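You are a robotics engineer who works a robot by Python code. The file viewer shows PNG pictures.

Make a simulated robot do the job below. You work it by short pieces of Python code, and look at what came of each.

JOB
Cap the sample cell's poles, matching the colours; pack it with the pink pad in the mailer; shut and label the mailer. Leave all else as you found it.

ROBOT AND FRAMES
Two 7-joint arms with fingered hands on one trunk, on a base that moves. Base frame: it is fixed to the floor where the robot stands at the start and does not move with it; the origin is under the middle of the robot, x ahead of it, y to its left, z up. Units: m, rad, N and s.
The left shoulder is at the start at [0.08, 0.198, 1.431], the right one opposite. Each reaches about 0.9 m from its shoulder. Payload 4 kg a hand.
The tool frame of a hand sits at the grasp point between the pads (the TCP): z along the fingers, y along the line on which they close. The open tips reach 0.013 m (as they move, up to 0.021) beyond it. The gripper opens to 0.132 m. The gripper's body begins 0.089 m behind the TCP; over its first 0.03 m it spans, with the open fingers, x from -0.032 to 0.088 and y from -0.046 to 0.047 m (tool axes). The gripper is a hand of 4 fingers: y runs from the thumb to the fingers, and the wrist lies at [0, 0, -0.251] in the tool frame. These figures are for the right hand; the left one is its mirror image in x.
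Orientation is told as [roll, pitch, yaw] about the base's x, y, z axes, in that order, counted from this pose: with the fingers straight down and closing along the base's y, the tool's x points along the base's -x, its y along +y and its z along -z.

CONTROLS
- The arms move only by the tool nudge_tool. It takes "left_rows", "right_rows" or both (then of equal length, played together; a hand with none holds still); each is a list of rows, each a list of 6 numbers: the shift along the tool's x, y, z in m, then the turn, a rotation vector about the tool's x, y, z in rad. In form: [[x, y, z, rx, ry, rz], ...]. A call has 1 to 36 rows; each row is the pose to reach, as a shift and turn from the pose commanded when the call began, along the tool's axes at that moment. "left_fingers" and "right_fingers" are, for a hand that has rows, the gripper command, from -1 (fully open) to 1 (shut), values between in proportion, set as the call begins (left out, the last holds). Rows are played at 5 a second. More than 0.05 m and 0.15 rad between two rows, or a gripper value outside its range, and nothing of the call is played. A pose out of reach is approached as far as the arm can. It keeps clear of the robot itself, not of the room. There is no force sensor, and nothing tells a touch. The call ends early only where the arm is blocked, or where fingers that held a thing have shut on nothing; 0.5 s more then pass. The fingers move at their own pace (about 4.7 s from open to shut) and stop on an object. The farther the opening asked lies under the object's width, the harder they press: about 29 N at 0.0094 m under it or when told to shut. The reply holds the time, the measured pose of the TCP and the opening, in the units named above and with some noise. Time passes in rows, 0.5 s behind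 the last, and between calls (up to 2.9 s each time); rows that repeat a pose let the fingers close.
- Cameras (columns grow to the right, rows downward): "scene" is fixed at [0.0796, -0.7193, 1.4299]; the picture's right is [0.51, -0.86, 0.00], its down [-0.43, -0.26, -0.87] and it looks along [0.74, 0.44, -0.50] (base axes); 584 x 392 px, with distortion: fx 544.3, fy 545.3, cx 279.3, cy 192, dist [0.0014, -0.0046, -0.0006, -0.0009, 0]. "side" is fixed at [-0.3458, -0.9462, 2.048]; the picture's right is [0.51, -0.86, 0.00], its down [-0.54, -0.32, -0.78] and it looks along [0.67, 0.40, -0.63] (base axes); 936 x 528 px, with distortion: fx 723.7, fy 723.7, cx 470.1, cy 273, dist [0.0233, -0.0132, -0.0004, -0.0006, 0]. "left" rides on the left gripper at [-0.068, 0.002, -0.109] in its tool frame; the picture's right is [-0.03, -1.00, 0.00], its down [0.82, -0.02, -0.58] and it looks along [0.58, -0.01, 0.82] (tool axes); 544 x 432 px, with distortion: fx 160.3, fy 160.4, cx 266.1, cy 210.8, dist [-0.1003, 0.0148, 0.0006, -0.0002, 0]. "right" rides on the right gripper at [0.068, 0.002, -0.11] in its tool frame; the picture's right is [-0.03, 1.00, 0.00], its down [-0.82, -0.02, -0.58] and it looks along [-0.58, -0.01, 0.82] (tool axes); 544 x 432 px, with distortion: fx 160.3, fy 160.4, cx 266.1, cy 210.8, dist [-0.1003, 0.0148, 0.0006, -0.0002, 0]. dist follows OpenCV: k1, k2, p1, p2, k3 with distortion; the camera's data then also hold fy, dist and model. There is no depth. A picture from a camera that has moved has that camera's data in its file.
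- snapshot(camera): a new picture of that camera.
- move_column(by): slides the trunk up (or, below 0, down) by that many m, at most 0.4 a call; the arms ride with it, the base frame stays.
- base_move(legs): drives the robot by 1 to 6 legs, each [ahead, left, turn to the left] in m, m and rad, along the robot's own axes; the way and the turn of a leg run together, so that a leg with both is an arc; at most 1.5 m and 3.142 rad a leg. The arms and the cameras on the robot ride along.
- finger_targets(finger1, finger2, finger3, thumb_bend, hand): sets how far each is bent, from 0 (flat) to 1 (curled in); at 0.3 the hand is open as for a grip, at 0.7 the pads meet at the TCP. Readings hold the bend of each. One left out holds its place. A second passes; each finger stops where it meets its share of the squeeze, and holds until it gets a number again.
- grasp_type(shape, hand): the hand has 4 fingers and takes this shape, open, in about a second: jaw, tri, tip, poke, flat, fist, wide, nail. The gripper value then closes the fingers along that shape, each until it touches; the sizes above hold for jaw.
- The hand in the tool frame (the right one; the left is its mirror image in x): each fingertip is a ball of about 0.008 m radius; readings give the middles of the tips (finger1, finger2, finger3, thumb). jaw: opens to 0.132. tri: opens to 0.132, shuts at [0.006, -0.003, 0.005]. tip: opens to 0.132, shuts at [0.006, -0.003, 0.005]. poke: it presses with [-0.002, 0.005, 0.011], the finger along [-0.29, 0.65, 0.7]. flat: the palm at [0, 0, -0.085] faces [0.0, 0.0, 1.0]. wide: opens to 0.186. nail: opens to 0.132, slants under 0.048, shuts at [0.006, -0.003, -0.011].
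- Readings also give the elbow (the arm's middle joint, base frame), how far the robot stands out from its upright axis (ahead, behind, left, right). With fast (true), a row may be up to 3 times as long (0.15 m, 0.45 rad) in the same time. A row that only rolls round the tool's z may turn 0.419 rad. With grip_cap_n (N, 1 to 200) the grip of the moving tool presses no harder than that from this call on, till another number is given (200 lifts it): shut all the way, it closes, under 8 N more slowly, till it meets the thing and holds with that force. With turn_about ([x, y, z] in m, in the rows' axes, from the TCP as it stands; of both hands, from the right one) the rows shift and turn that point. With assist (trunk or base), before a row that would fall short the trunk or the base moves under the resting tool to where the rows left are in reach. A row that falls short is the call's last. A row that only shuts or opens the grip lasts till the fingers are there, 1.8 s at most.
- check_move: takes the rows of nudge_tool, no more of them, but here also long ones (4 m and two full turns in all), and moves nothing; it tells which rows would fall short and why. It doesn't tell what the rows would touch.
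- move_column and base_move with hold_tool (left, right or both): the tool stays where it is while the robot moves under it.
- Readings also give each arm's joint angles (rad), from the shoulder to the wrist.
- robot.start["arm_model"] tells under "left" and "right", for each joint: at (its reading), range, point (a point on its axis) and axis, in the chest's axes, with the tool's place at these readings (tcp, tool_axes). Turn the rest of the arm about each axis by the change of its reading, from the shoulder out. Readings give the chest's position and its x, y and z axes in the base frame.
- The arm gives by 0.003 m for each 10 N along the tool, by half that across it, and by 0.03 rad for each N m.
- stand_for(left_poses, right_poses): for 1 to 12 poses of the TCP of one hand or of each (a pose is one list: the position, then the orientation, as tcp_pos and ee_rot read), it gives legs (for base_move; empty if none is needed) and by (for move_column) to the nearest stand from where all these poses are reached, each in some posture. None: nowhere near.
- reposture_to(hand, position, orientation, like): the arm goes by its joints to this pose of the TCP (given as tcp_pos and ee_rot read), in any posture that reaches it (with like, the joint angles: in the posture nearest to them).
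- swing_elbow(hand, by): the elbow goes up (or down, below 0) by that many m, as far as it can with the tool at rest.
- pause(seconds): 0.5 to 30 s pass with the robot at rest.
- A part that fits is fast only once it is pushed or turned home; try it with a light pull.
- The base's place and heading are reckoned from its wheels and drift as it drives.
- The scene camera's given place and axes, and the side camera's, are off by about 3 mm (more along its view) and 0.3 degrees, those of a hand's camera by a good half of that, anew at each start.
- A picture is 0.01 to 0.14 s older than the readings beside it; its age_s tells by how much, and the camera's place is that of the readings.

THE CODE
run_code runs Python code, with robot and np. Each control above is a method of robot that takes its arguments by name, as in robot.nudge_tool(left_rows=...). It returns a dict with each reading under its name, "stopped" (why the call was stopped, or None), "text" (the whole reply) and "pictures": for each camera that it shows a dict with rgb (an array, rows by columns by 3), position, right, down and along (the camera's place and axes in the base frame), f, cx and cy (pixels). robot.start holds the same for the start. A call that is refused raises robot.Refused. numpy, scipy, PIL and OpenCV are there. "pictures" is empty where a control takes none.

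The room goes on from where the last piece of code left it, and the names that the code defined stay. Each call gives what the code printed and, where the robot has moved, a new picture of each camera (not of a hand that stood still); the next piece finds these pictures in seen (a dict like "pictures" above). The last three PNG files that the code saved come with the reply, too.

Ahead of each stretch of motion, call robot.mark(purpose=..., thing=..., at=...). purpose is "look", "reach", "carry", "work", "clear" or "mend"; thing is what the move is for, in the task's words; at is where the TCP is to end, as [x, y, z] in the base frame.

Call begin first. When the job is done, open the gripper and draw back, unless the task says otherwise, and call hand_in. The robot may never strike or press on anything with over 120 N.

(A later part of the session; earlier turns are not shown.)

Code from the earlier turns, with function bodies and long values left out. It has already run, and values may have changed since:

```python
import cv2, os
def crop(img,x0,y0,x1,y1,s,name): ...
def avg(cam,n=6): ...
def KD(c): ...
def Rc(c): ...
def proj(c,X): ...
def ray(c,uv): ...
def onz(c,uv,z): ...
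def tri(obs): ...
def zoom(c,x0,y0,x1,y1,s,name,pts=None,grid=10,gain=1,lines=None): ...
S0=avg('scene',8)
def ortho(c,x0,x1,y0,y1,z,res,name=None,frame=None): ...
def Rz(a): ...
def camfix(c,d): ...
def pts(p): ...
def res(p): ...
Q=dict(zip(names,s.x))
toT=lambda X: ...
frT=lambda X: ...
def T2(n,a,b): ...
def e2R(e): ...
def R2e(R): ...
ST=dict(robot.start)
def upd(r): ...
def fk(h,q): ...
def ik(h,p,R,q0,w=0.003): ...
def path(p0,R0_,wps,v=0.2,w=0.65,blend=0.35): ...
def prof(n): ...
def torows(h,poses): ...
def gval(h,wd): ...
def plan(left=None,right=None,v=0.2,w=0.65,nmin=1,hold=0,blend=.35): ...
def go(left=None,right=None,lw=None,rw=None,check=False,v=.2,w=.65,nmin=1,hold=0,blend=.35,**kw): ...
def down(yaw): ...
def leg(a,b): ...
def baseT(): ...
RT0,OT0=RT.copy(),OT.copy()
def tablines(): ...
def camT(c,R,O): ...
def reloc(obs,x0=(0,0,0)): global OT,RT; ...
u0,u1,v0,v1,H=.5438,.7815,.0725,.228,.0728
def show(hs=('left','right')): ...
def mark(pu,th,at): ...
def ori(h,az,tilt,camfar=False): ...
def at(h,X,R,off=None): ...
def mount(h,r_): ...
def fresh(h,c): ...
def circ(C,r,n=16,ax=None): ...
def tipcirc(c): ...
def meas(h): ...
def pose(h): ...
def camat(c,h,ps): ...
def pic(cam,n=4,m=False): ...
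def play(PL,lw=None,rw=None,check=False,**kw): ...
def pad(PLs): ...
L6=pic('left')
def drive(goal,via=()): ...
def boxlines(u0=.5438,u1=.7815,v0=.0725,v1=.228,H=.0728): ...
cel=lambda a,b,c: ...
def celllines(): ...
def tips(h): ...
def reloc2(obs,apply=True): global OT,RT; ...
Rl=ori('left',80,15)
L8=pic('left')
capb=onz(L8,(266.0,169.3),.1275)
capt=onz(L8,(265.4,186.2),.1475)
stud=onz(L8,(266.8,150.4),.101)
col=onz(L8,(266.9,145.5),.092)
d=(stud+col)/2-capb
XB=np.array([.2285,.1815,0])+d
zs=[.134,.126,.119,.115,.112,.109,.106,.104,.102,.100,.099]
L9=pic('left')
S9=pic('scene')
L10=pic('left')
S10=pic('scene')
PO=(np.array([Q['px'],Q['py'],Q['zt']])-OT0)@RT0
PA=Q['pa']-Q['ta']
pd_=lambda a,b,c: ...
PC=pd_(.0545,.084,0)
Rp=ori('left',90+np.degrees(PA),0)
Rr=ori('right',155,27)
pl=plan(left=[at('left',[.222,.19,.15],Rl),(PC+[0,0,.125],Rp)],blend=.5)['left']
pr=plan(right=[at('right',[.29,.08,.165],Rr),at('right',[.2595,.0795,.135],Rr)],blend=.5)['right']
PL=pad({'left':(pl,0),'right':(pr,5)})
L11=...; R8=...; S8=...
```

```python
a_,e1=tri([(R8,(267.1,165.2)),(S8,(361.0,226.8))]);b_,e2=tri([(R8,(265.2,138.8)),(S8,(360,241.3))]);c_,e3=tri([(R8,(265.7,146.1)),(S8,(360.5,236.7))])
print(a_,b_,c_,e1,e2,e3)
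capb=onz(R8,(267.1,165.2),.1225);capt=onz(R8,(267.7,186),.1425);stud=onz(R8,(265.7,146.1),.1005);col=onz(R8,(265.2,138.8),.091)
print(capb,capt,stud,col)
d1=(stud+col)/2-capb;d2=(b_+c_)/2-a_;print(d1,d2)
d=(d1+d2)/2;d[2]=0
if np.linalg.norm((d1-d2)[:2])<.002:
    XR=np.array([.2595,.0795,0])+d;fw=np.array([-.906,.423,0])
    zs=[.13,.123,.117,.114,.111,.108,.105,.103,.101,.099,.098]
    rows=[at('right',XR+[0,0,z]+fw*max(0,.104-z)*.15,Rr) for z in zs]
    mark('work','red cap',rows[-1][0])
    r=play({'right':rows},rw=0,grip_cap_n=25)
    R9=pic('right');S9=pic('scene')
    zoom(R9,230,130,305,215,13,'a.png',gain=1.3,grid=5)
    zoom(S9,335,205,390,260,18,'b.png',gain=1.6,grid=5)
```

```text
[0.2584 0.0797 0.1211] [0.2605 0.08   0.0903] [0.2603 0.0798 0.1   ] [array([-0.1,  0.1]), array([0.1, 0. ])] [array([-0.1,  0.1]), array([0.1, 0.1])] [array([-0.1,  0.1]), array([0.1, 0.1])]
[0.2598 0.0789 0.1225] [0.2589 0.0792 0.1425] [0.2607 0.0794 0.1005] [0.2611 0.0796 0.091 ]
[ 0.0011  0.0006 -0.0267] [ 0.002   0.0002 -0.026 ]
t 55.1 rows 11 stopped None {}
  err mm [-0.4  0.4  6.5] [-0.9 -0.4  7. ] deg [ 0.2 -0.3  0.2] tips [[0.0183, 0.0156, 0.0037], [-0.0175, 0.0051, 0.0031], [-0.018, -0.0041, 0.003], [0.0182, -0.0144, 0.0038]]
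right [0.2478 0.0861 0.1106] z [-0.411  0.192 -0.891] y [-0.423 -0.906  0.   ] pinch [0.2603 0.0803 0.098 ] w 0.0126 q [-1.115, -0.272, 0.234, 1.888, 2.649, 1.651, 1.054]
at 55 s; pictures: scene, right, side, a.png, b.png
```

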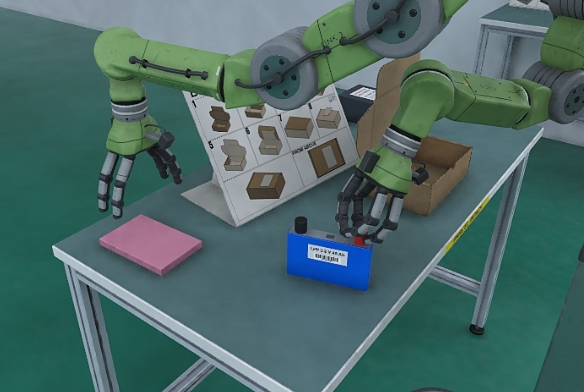

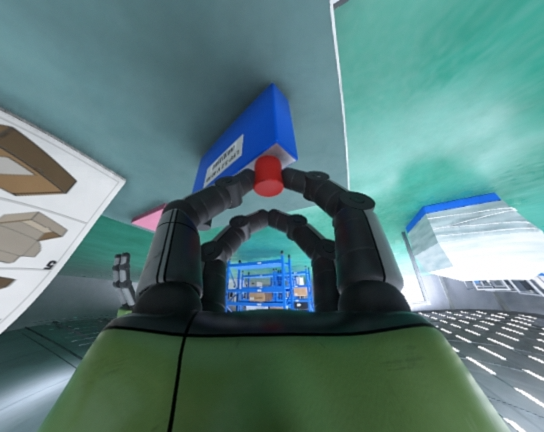

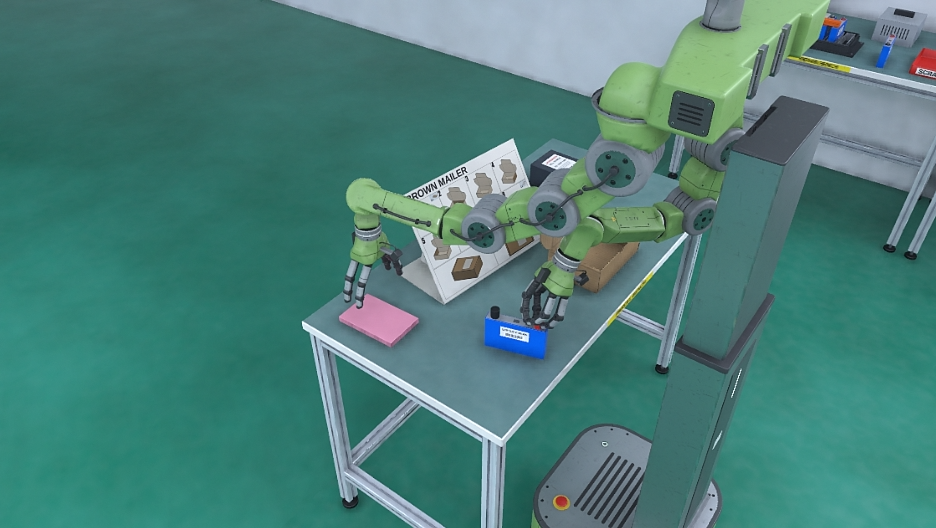

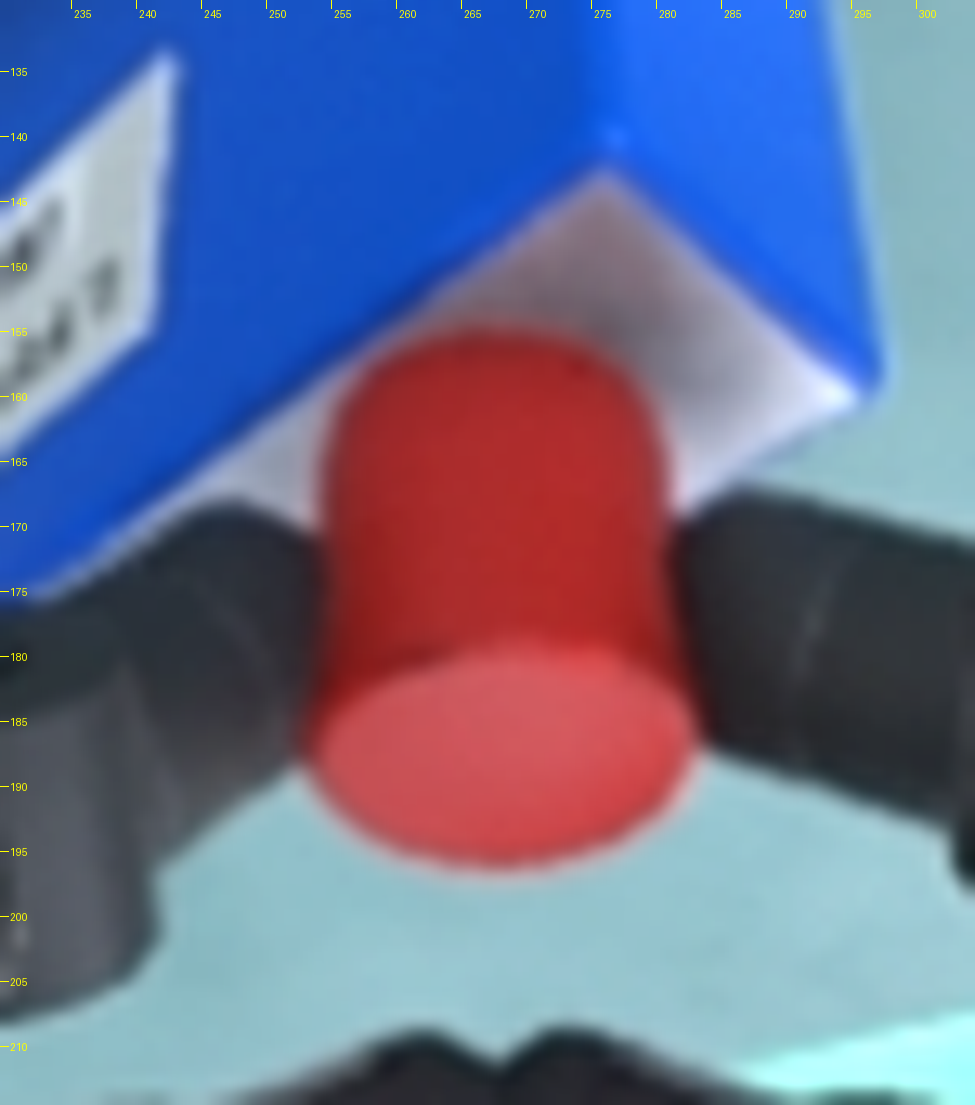

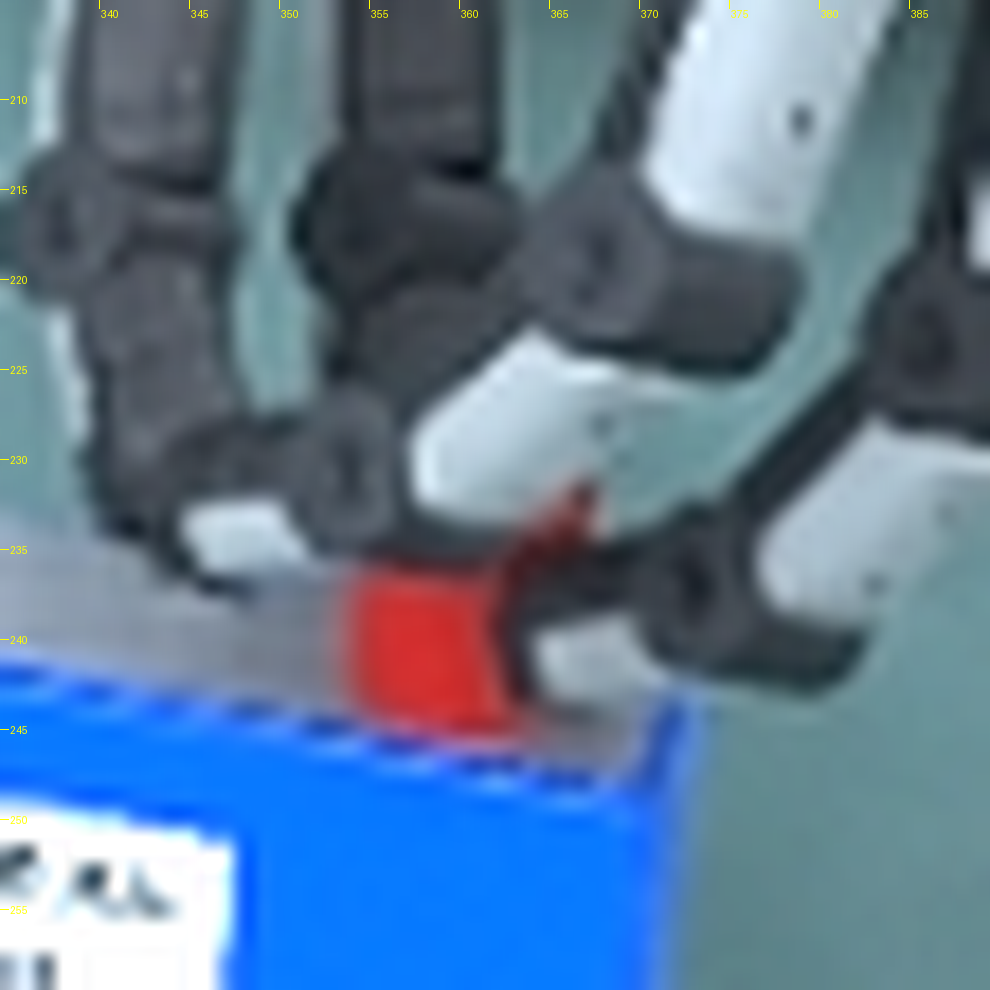

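```python
rows=[at('right',XR+[0,0,z],Rr) for z in [.1015,.103,.103,.1035,.105,.1065,.108]]
mark('work','red cap',rows[-1][0])
r=play({'right':rows},rw=0,grip_cap_n=1.5)
R10=pic('right');S10=pic('scene')
zoom(R10,230,130,305,215,10,'a.png',gain=1.3,grid=5)
def padlines():
    c=[(0,0),(.109,0),(.109,.1685),(0,.1685)]
    return [(pd_(*c[i],.015),pd_(*c[(i+1)%4],.015)) for i in range(4)]
zoom(L11,200,70,340,225,7,'b.png',lines=padlines())
zoom(L6,140,50,390,210,5,'c.png',lines=boxlines())
```

```text
t 57.0 rows 7 stopped None {}
  err mm [-2.3 -0.5  0.6] [-2.4 -0.1  0.8] deg [ 0.2 -0.3  0.2] tips [[0.0171, 0.0167, 0.0063], [-0.0182, 0.0069, 0.0037], [-0.0181, -0.0072, 0.0037], [0.0176, -0.0169, 0.0037]]
right [0.2486 0.0857 0.1206] z [-0.411  0.192 -0.891] y [-0.423 -0.906  0.   ] pinch [0.2611 0.0799 0.108 ] w 0.0128 q [-1.119, -0.281, 0.241, 1.901, 2.641, 1.669, 1.051]
at 57 s; pictures: scene, right, side, a.png, b.png, c.png
```

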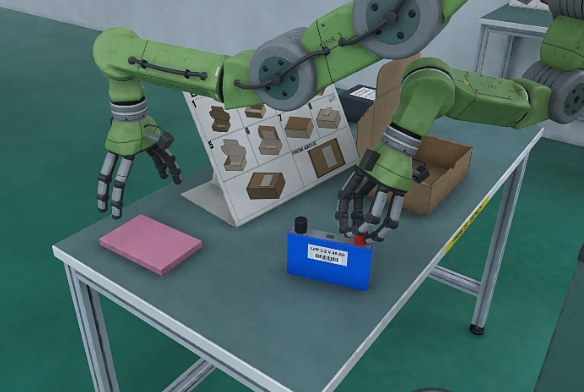

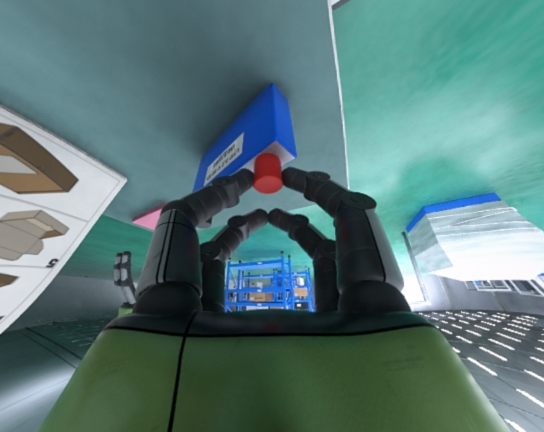

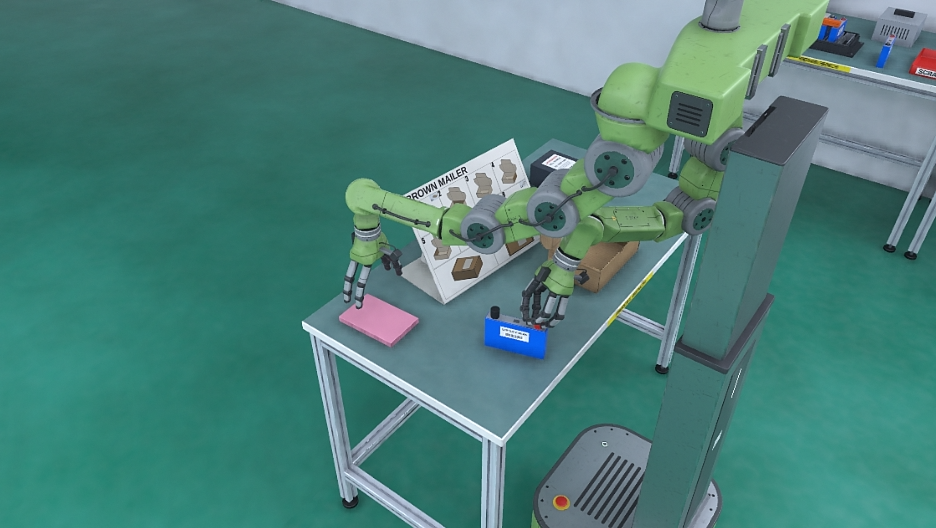

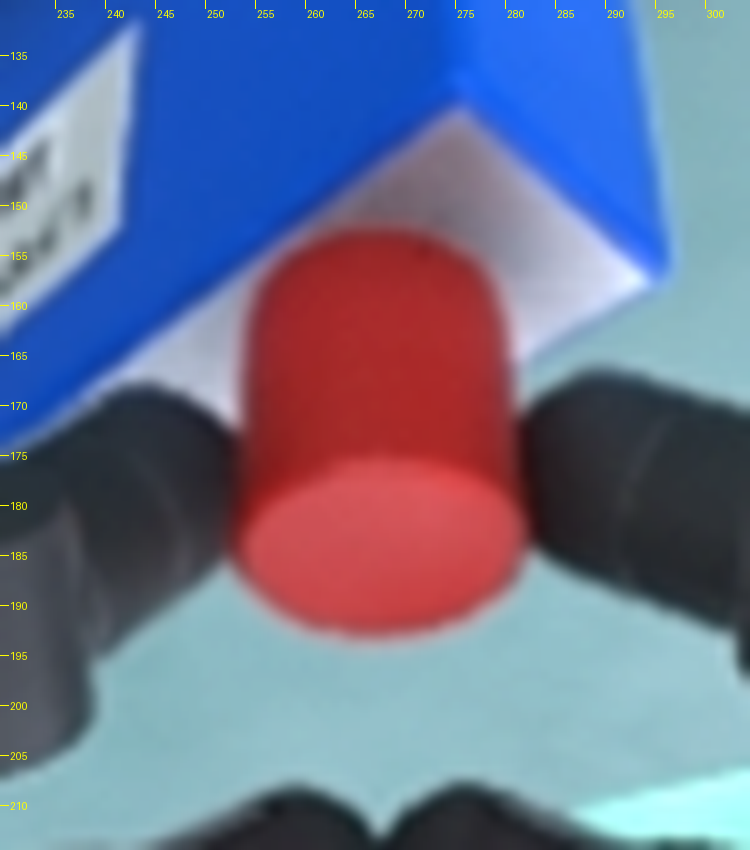

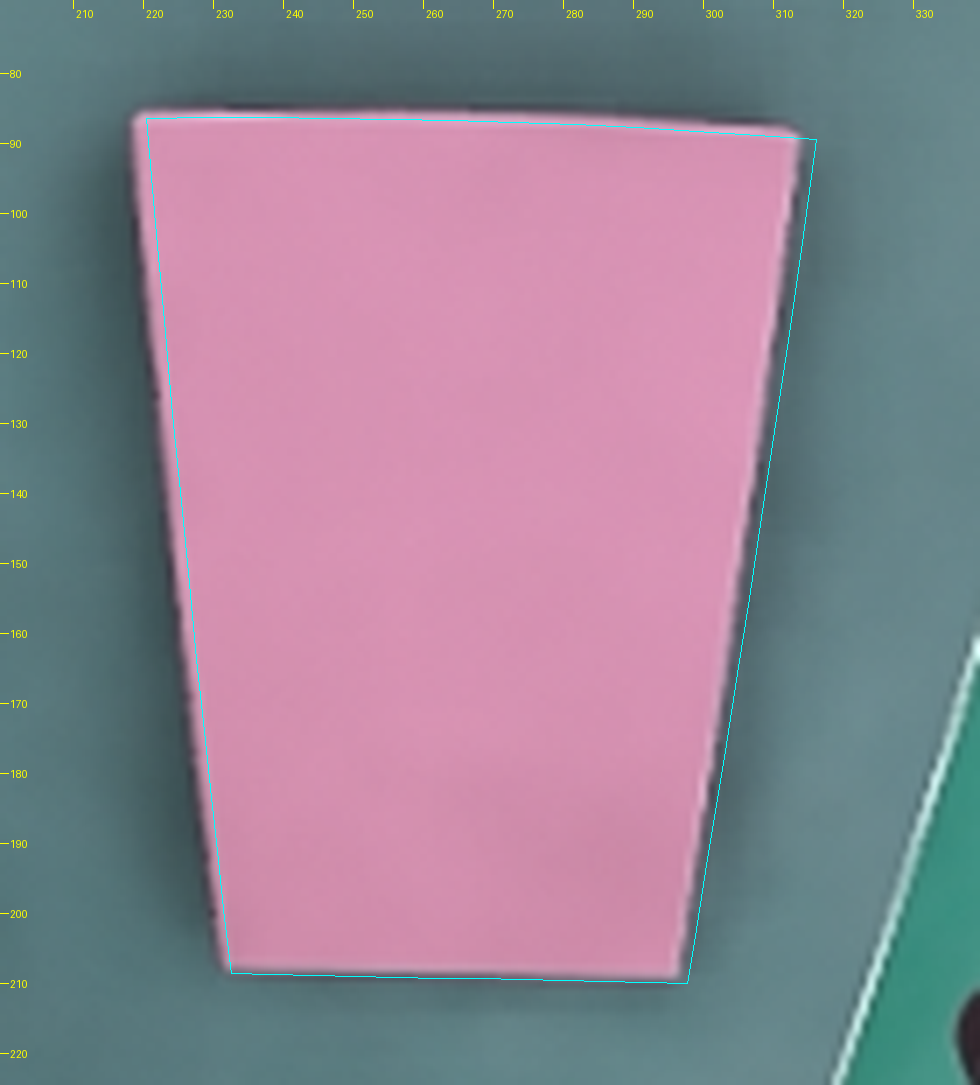

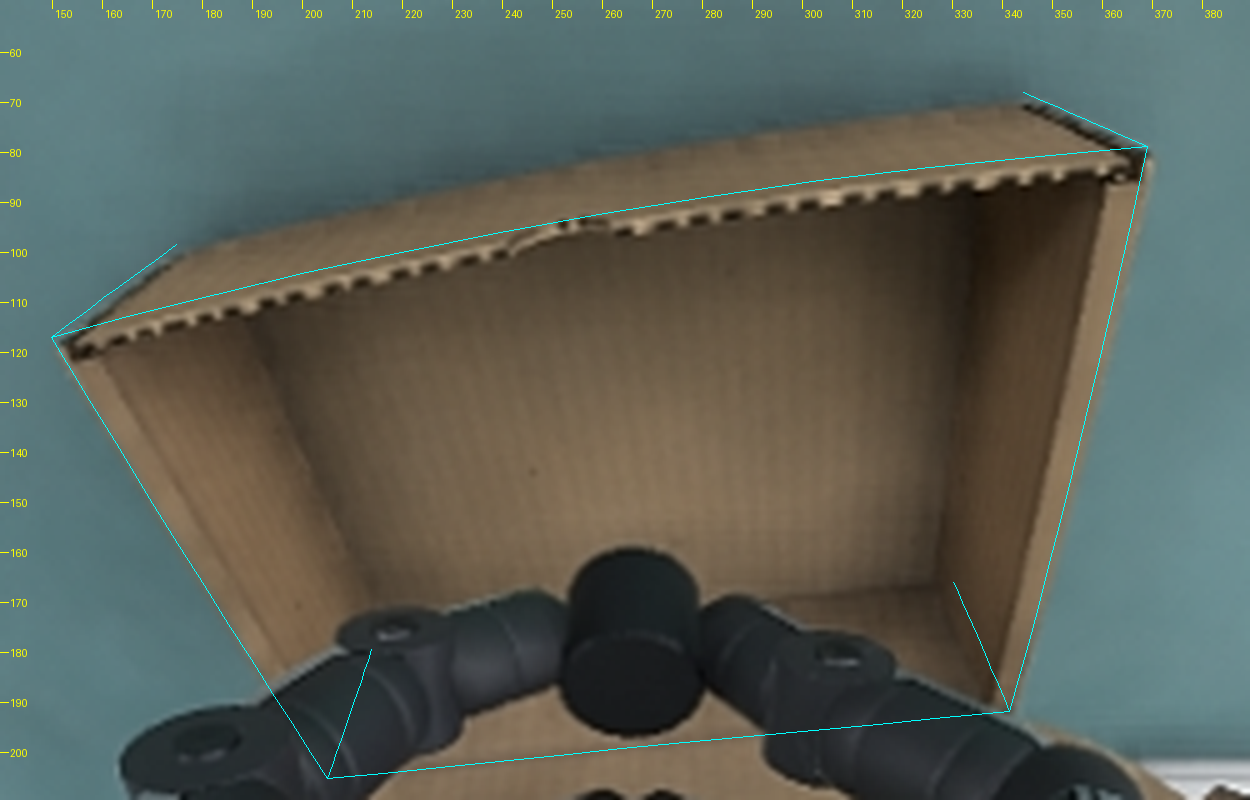

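```python
cs=np.array([onz(L11,uv,.015) for uv in [(218.2,85.3),(314,87.8),(296.7,209.3),(231.6,208.1)]]);print(cs,cs.mean(0))
ax=(cs[3]-cs[0]+cs[2]-cs[1]);ax/=np.linalg.norm(ax);azp=np.degrees(np.arctan2(ax[1],ax[0]));print(azp)
Rp=ori('left',azp,0)
PG=cs.mean(0)*[1,1,0]-ax*.02
pl=plan(left=[(PG+[0,0,.06],Rp),(PG+[0,0,.015],Rp)],v=.06)['left']
pr=plan(right=[at('right',XR+[0,0,.165],Rr),([.55,.10,.185],ori('right',160,15)),([.81,.03,.185],ori('right',165,12))],blend=.5)['right']
PL=pad({'left':(pl,3),'right':(pr,2)})
if play(PL,check=True):
    mark('reach','pink pad',pl[-1][0])
    r=play(PL,rw=.04)
    L12=pic('left');S12=pic('scene');R12=pic('right')
    zoom(S12,275,205,385,300,9,'a.png',gain=1.3)
    zoom(S12,85,170,215,285,8,'b.png',gain=1.3)
```

```text
[[0.1763 0.3752 0.015 ]
 [0.0677 0.3702 0.015 ]
 [0.0594 0.5385 0.015 ]
 [0.168  0.5437 0.015 ]] [0.1178 0.4569 0.015 ]
92.81140583226043
20 right hand would fall short: row 13, 14, 15, 16, 17, 18, 19, 20 (row 13: the arm would meet the robot's body; short by 0.019 m and 0.017 rad; another posture of the arm reaches the last pose; with assist the robot looks for a place from which the rows are in reach)
at 57 s; pictures: scene, side
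```

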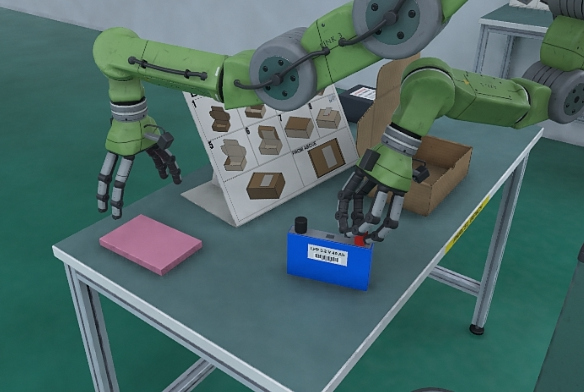

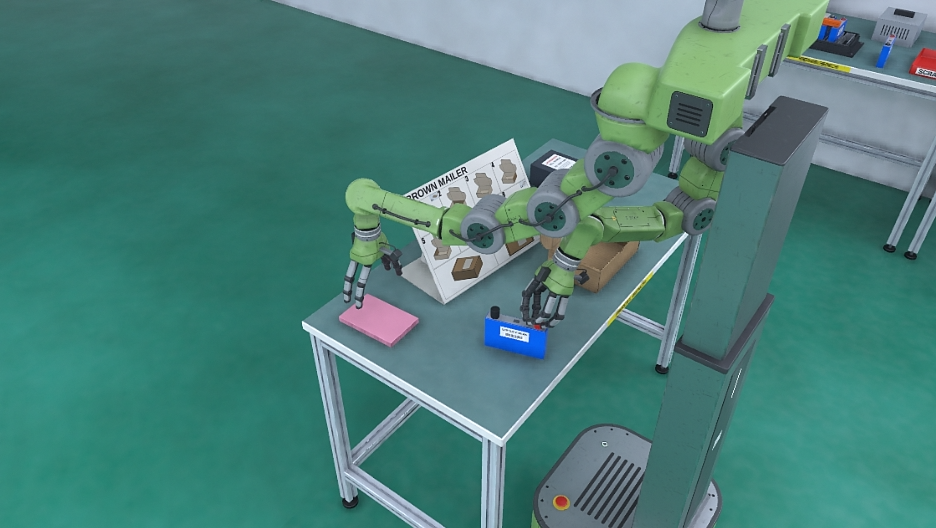

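```python
pr=plan(right=[at('right',XR+[0,0,.16],Rr),([.50,.13,.15],ori('right',170,10)),([.72,.13,.15],ori('right',170,5)),([.84,.04,.16],ori('right',170,5))],blend=.5)['right']
PL=pad({'left':(pl,3),'right':(pr,2)})
if play(PL,check=True):
    mark('reach','pink pad',pl[-1][0])
    r=play(PL,rw=.04)
    L12=pic('left');S12=pic('scene');R12=pic('right')
    zoom(S12,275,205,385,300,8,'a.png',gain=1.3)
    zoom(S12,85,170,215,285,7,'b.png',gain=1.3)
    print(ST['chest position'])
```

```text
21 every row is in reach
t 63.4 rows 21 stopped None {}
  err mm [-3.3 -0.4 -1.3] [-2.5  1.5 -1.1] deg [ 0.1 -0.2 -0. ] tips [[-0.0186, 0.0736, 0.0042], [0.0181, 0.0732, 0.005], [0.0183, -0.0736, 0.0049], [-0.0197, -0.0741, 0.0051]]
  err mm [-2.7  2.   2.5] [-3.2 -0.   2.9] deg [-0.1 -0.3  0. ] tips [[0.0191, 0.0284, 0.0058], [-0.018, 0.0283, 0.0055], [-0.0181, -0.0282, 0.0053], [0.0183, -0.0284, 0.0053]]
left [0.1188 0.4369 0.015 ] z [ 0.  0. -1.] y [0.999 0.049 0.   ] pinch [0.1197 0.419  0.01  ] w 0.1312 q [0.18, 0.864, -0.127, 0.45, 2.749, 1.398, 1.037]
right [0.84 0.04 0.16] z [-0.086  0.015 -0.996] y [-0.174 -0.985  0.   ] pinch [0.8572 0.037  0.1535] w 0.0392 q [1.112, -0.66, 0.96, 1.627, 2.094, 2.646, -2.016]
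[0.9435, -0.7281, 1.4242]
at 63 s; pictures: scene, right, left, side, a.png, b.png
```

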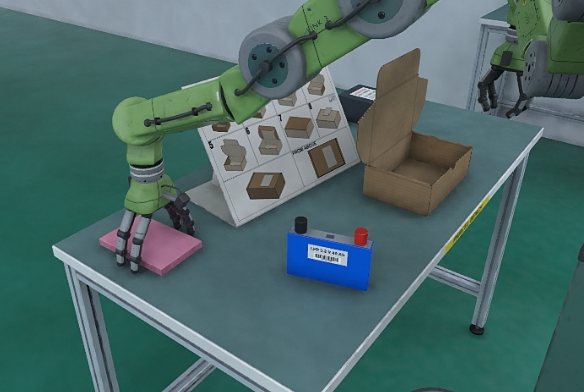

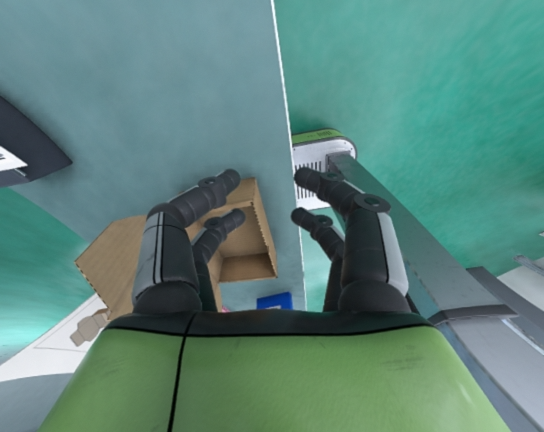

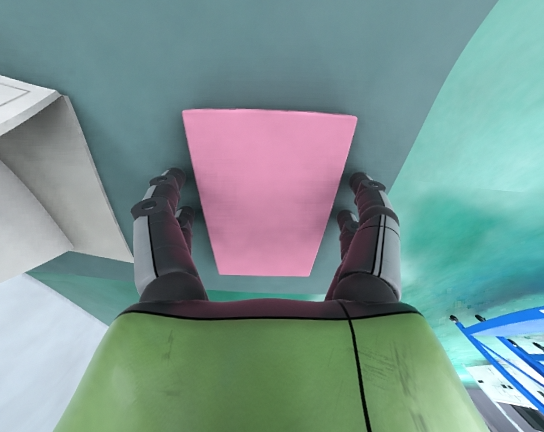

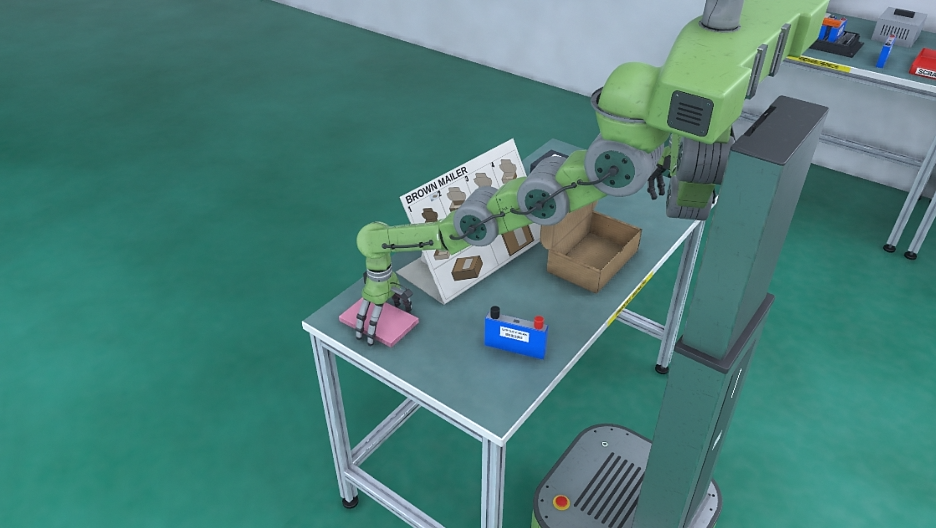

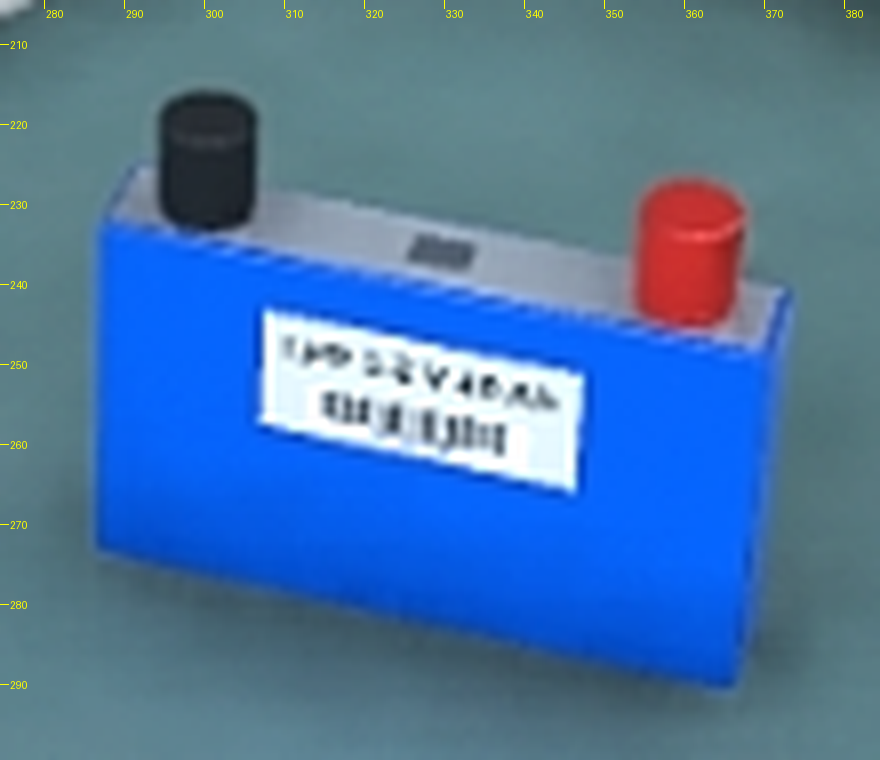

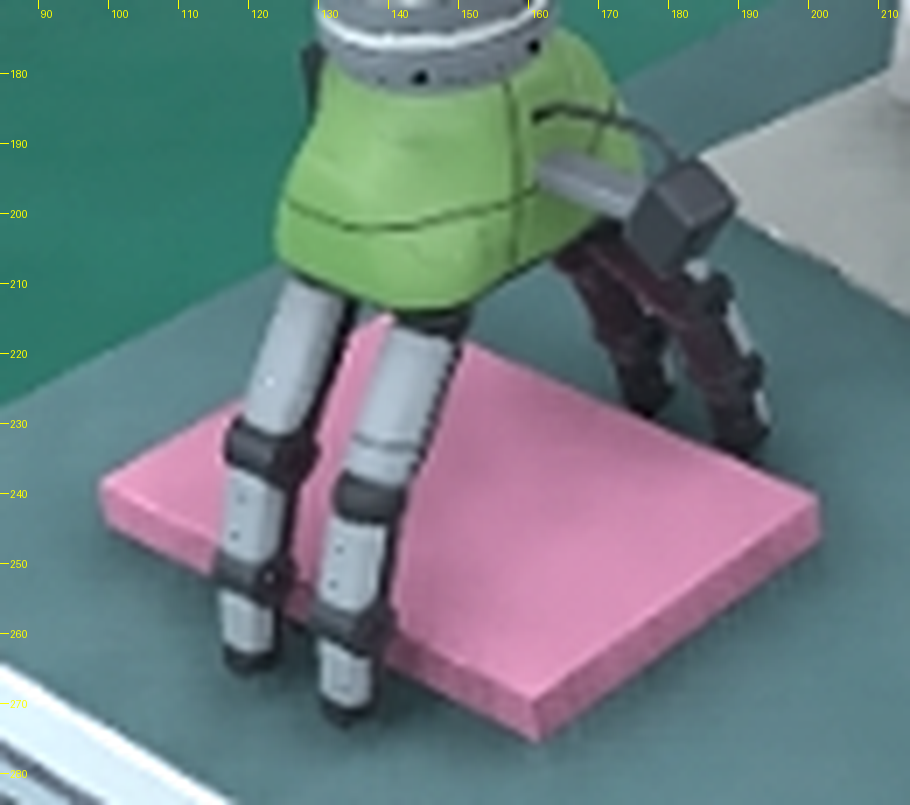

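```python
mark('reach','pink pad',pose('left')[0])
r=go(left=[pose('left')],lw=0.09,grip_cap_n=9)
R0p=ori('left',0,0)
wps=[(PG+[0,-.01,.12],Rp),([.16,.24,.155],ori('left',65,0)),([.34,.135,.155],ori('left',5,0)),([.6435,.14,.13],R0p),([.6435,.150,.105],R0p)]
PL=plan(left=wps,blend=.5)
if .10<ST['left_gripper_width']<.112 and play(PL,check=True):
    mark('carry','pink pad',wps[-1][0])
    r=play(PL)
    L13=pic('left');S13=pic('scene');R13=pic('right')
    zoom(L13,100,40,440,310,3.5,'a.png',lines=boxlines(),grid=20)
    zoom(S13,350,90,490,220,7,'b.png',gain=1.3,pts=tips('left'))
```

```text
t 64.7 rows 1 stopped None {}
  err mm [-3.3 -0.5 -1.1] [-2.3  1.4 -0.8] deg [ 0.1 -0.1 -0. ] tips [[-0.0189, 0.0598, 0.0061], [0.0181, 0.0594, 0.0055], [0.0189, -0.0608, 0.0053], [-0.0191, -0.0622, 0.0066]]
left [0.1188 0.4369 0.015 ] z [ 0.  0. -1.] y [0.999 0.049 0.   ] pinch [0.1197 0.419  0.01  ] w 0.1069 q [0.18, 0.864, -0.127, 0.449, 2.747, 1.398, 1.037]
26 every row is in reach
t 71.1 rows 26 stopped None {}
  err mm [-4.9  1.9 -0.5] [-2.9  2.8 -0.6] deg [ 0.2 -0.2 -0. ] tips [[-0.0189, 0.0598, 0.0061], [0.0181, 0.0594, 0.0055], [0.018, -0.0608, 0.0054], [-0.0191, -0.0622, 0.0066]]
left [0.6435 0.15   0.105 ] z [ 0.  0. -1.] y [ 0. -1.  0.] pinch [0.6255 0.15   0.1   ] w 0.1079 q [-1.056, 0.354, 0.237, 1.127, 2.414, 2.119, 0.325]
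at 71 s; pictures: scene, left, side, a.png, b.png
```

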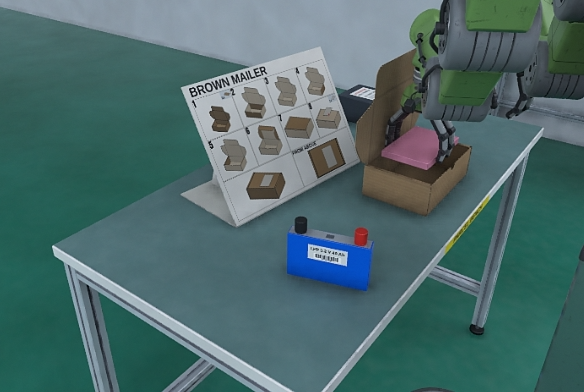

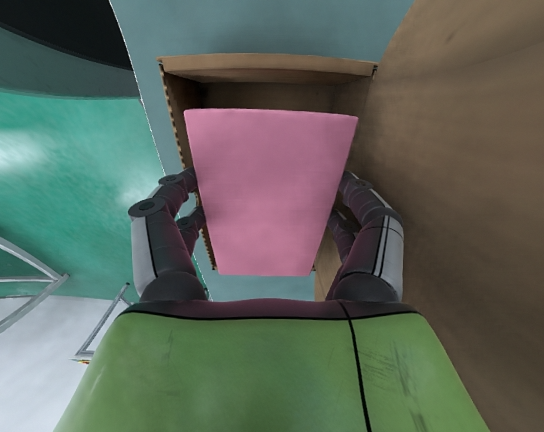

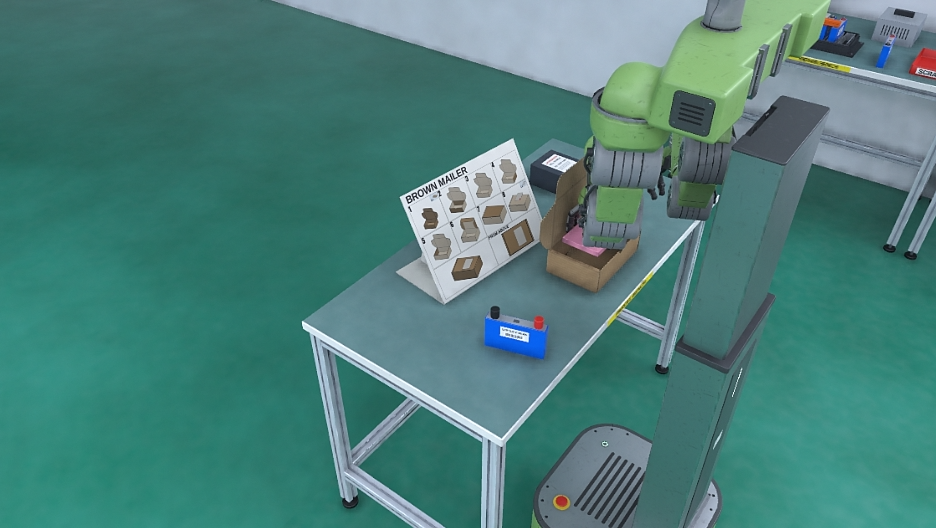

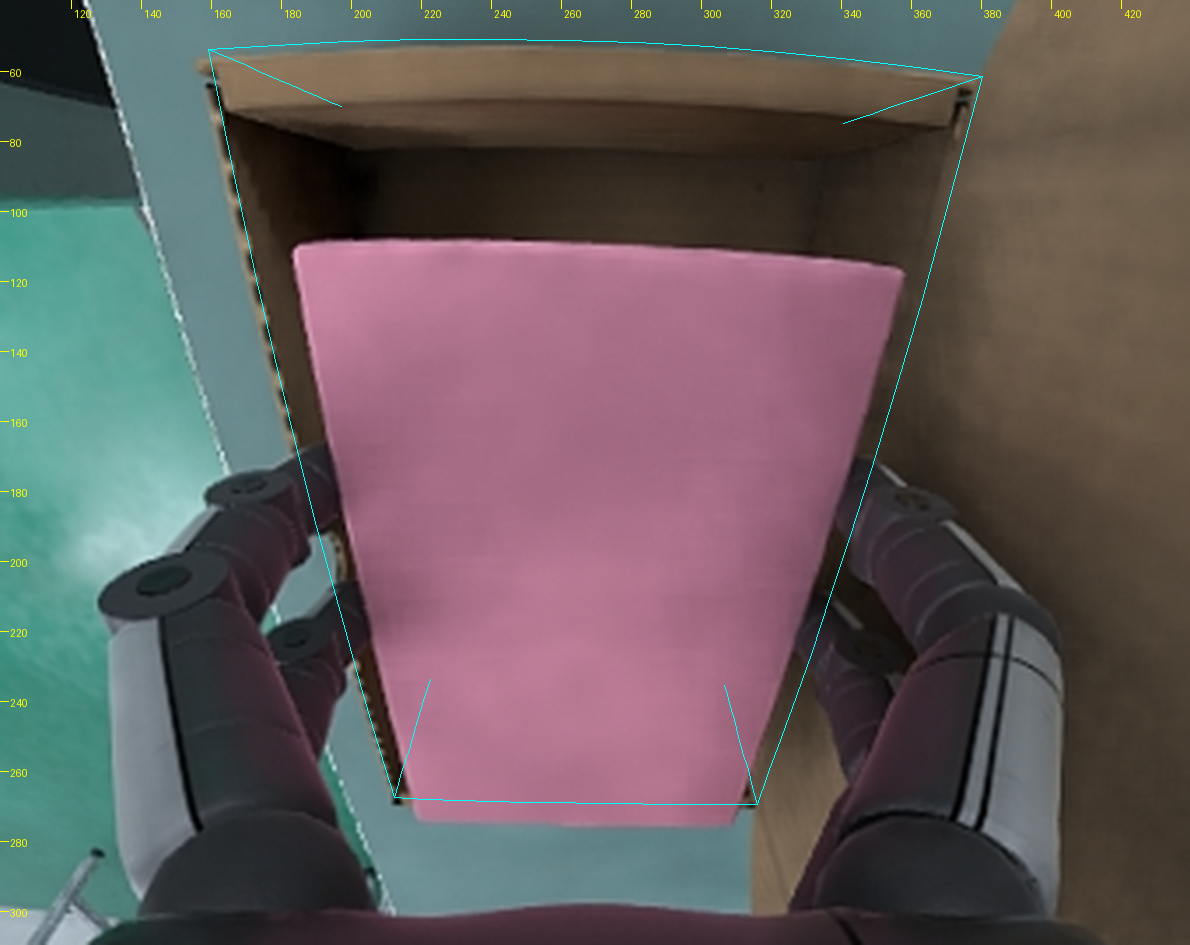

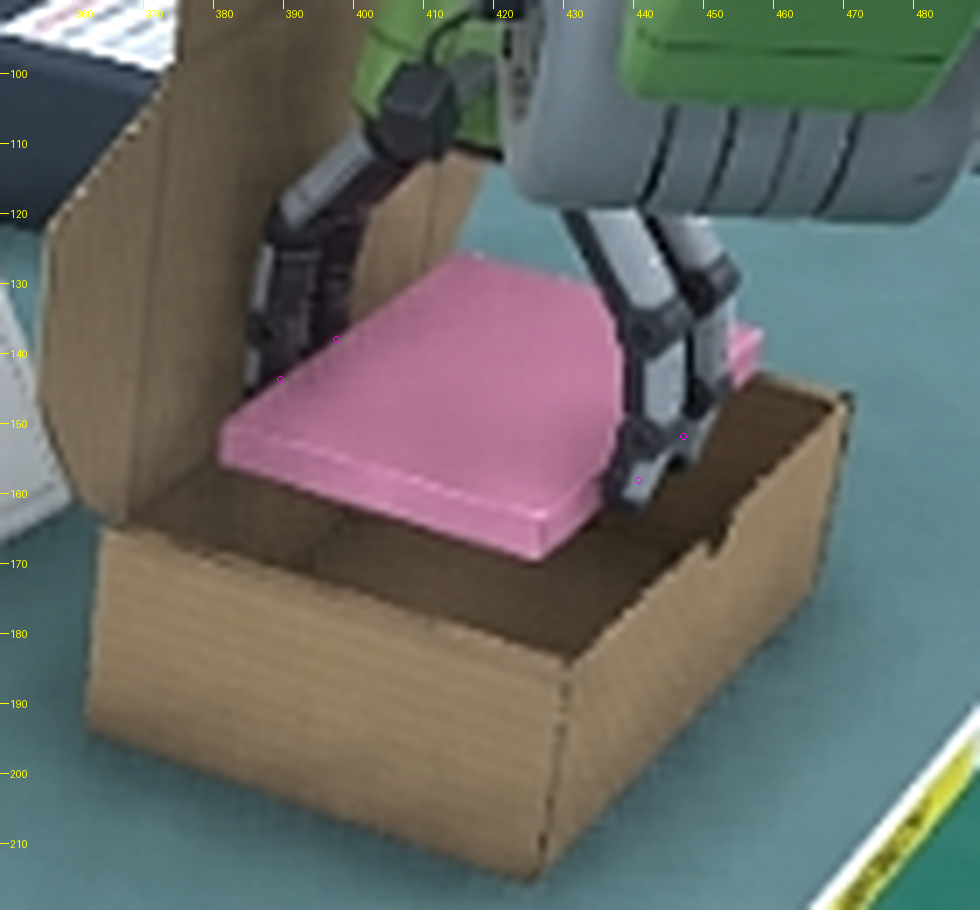

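```python
for n,uv,z in [('FL in',(164,71),H),('BL in',(371.5,76.3),H),('FR in',(215,265),H),('BR in',(312.5,267),H),('BL bot',(334,85),.003),('FL bot',(201,82.5),.003),('front mid',(185,165),H),
  ('pad1',(183,109),.105),('pad2',(358.3,116.3),.105),('pad3',(309,275.7),.105),('pad4',(218.5,274.3),.105)]: print(n,onz(L13,uv,z))
def shift(a,b,x0,y0,x1,y1):
    A=cv2.cvtColor(a['rgb'][y0:y1,x0:x1],cv2.COLOR_RGB2LAB)[...,2].astype(np.float32);B=cv2.cvtColor(b['rgb'][y0:y1,x0:x1],cv2.COLOR_RGB2LAB)[...,2].astype(np.float32)
    return cv2.findTransformECC(A,B,np.eye(2,3,dtype=np.float32),cv2.MOTION_TRANSLATION)[1][:,2]
print(shift(S0,S13,355,178,470,222),shift(S0,S12,355,178,470,222))
zoom(R13,150,160,310,315,6,'a.png',gain=1.3)
```

```text
FL in [0.5541 0.0736 0.0728]
BL in [0.5533 0.2243 0.0728]
FR in [0.7751 0.078  0.0728]
BR in [0.7758 0.2216 0.0728]
BL bot [0.5544 0.2216 0.003 ]
FL bot [0.5559 0.0763 0.003 ]
front mid [0.6258 0.0738 0.0728]
pad1 [0.5788 0.0976 0.105 ]
pad2 [0.5797 0.2051 0.105 ]
pad3 [0.7479 0.2042 0.105 ]
pad4 [0.7482 0.0949 0.105 ]
[-0.557  0.024] [-0.1562  1.0269]
at 71 s; pictures: a.png
```

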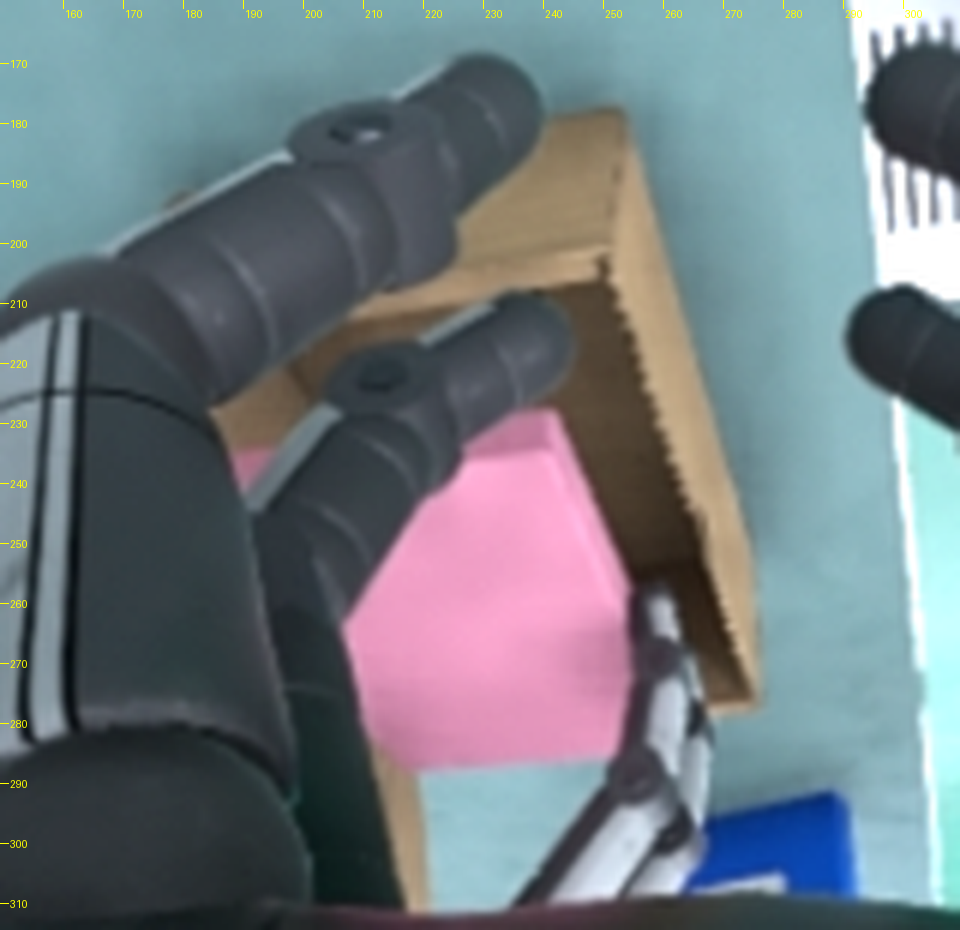

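```python
wps=[([.6445,.1487,.092],R0p),([.6445,.1487,.0183],R0p)]
mark('carry','pink pad',wps[-1][0])
r=go(left=wps,v=.07)
L14=pic('left');S14=pic('scene')
zoom(L14,60,40,480,320,3,'a.png',grid=20,gain=1.5)
zoom(S14,350,90,490,220,7,'b.png',gain=1.3)
```

```text
t 73.4 rows 9 stopped None {}
  err mm [-4.9  2.1  0.2] [-4.   4.3 -0.5] deg [ 0.1 -0.1 -0.1] tips [[-0.0189, 0.0598, 0.0061], [0.0181, 0.0594, 0.0055], [0.018, -0.0608, 0.0054], [-0.0191, -0.0622, 0.0066]]
left [0.6445 0.1487 0.0183] z [ 0.  0. -1.] y [ 0. -1.  0.] pinch [0.6265 0.1487 0.0133] w 0.1079 q [-1.058, 0.475, 0.044, 0.92, 2.615, 1.721, 0.527]
at 73 s; pictures: scene, left, side, a.png, b.png
```

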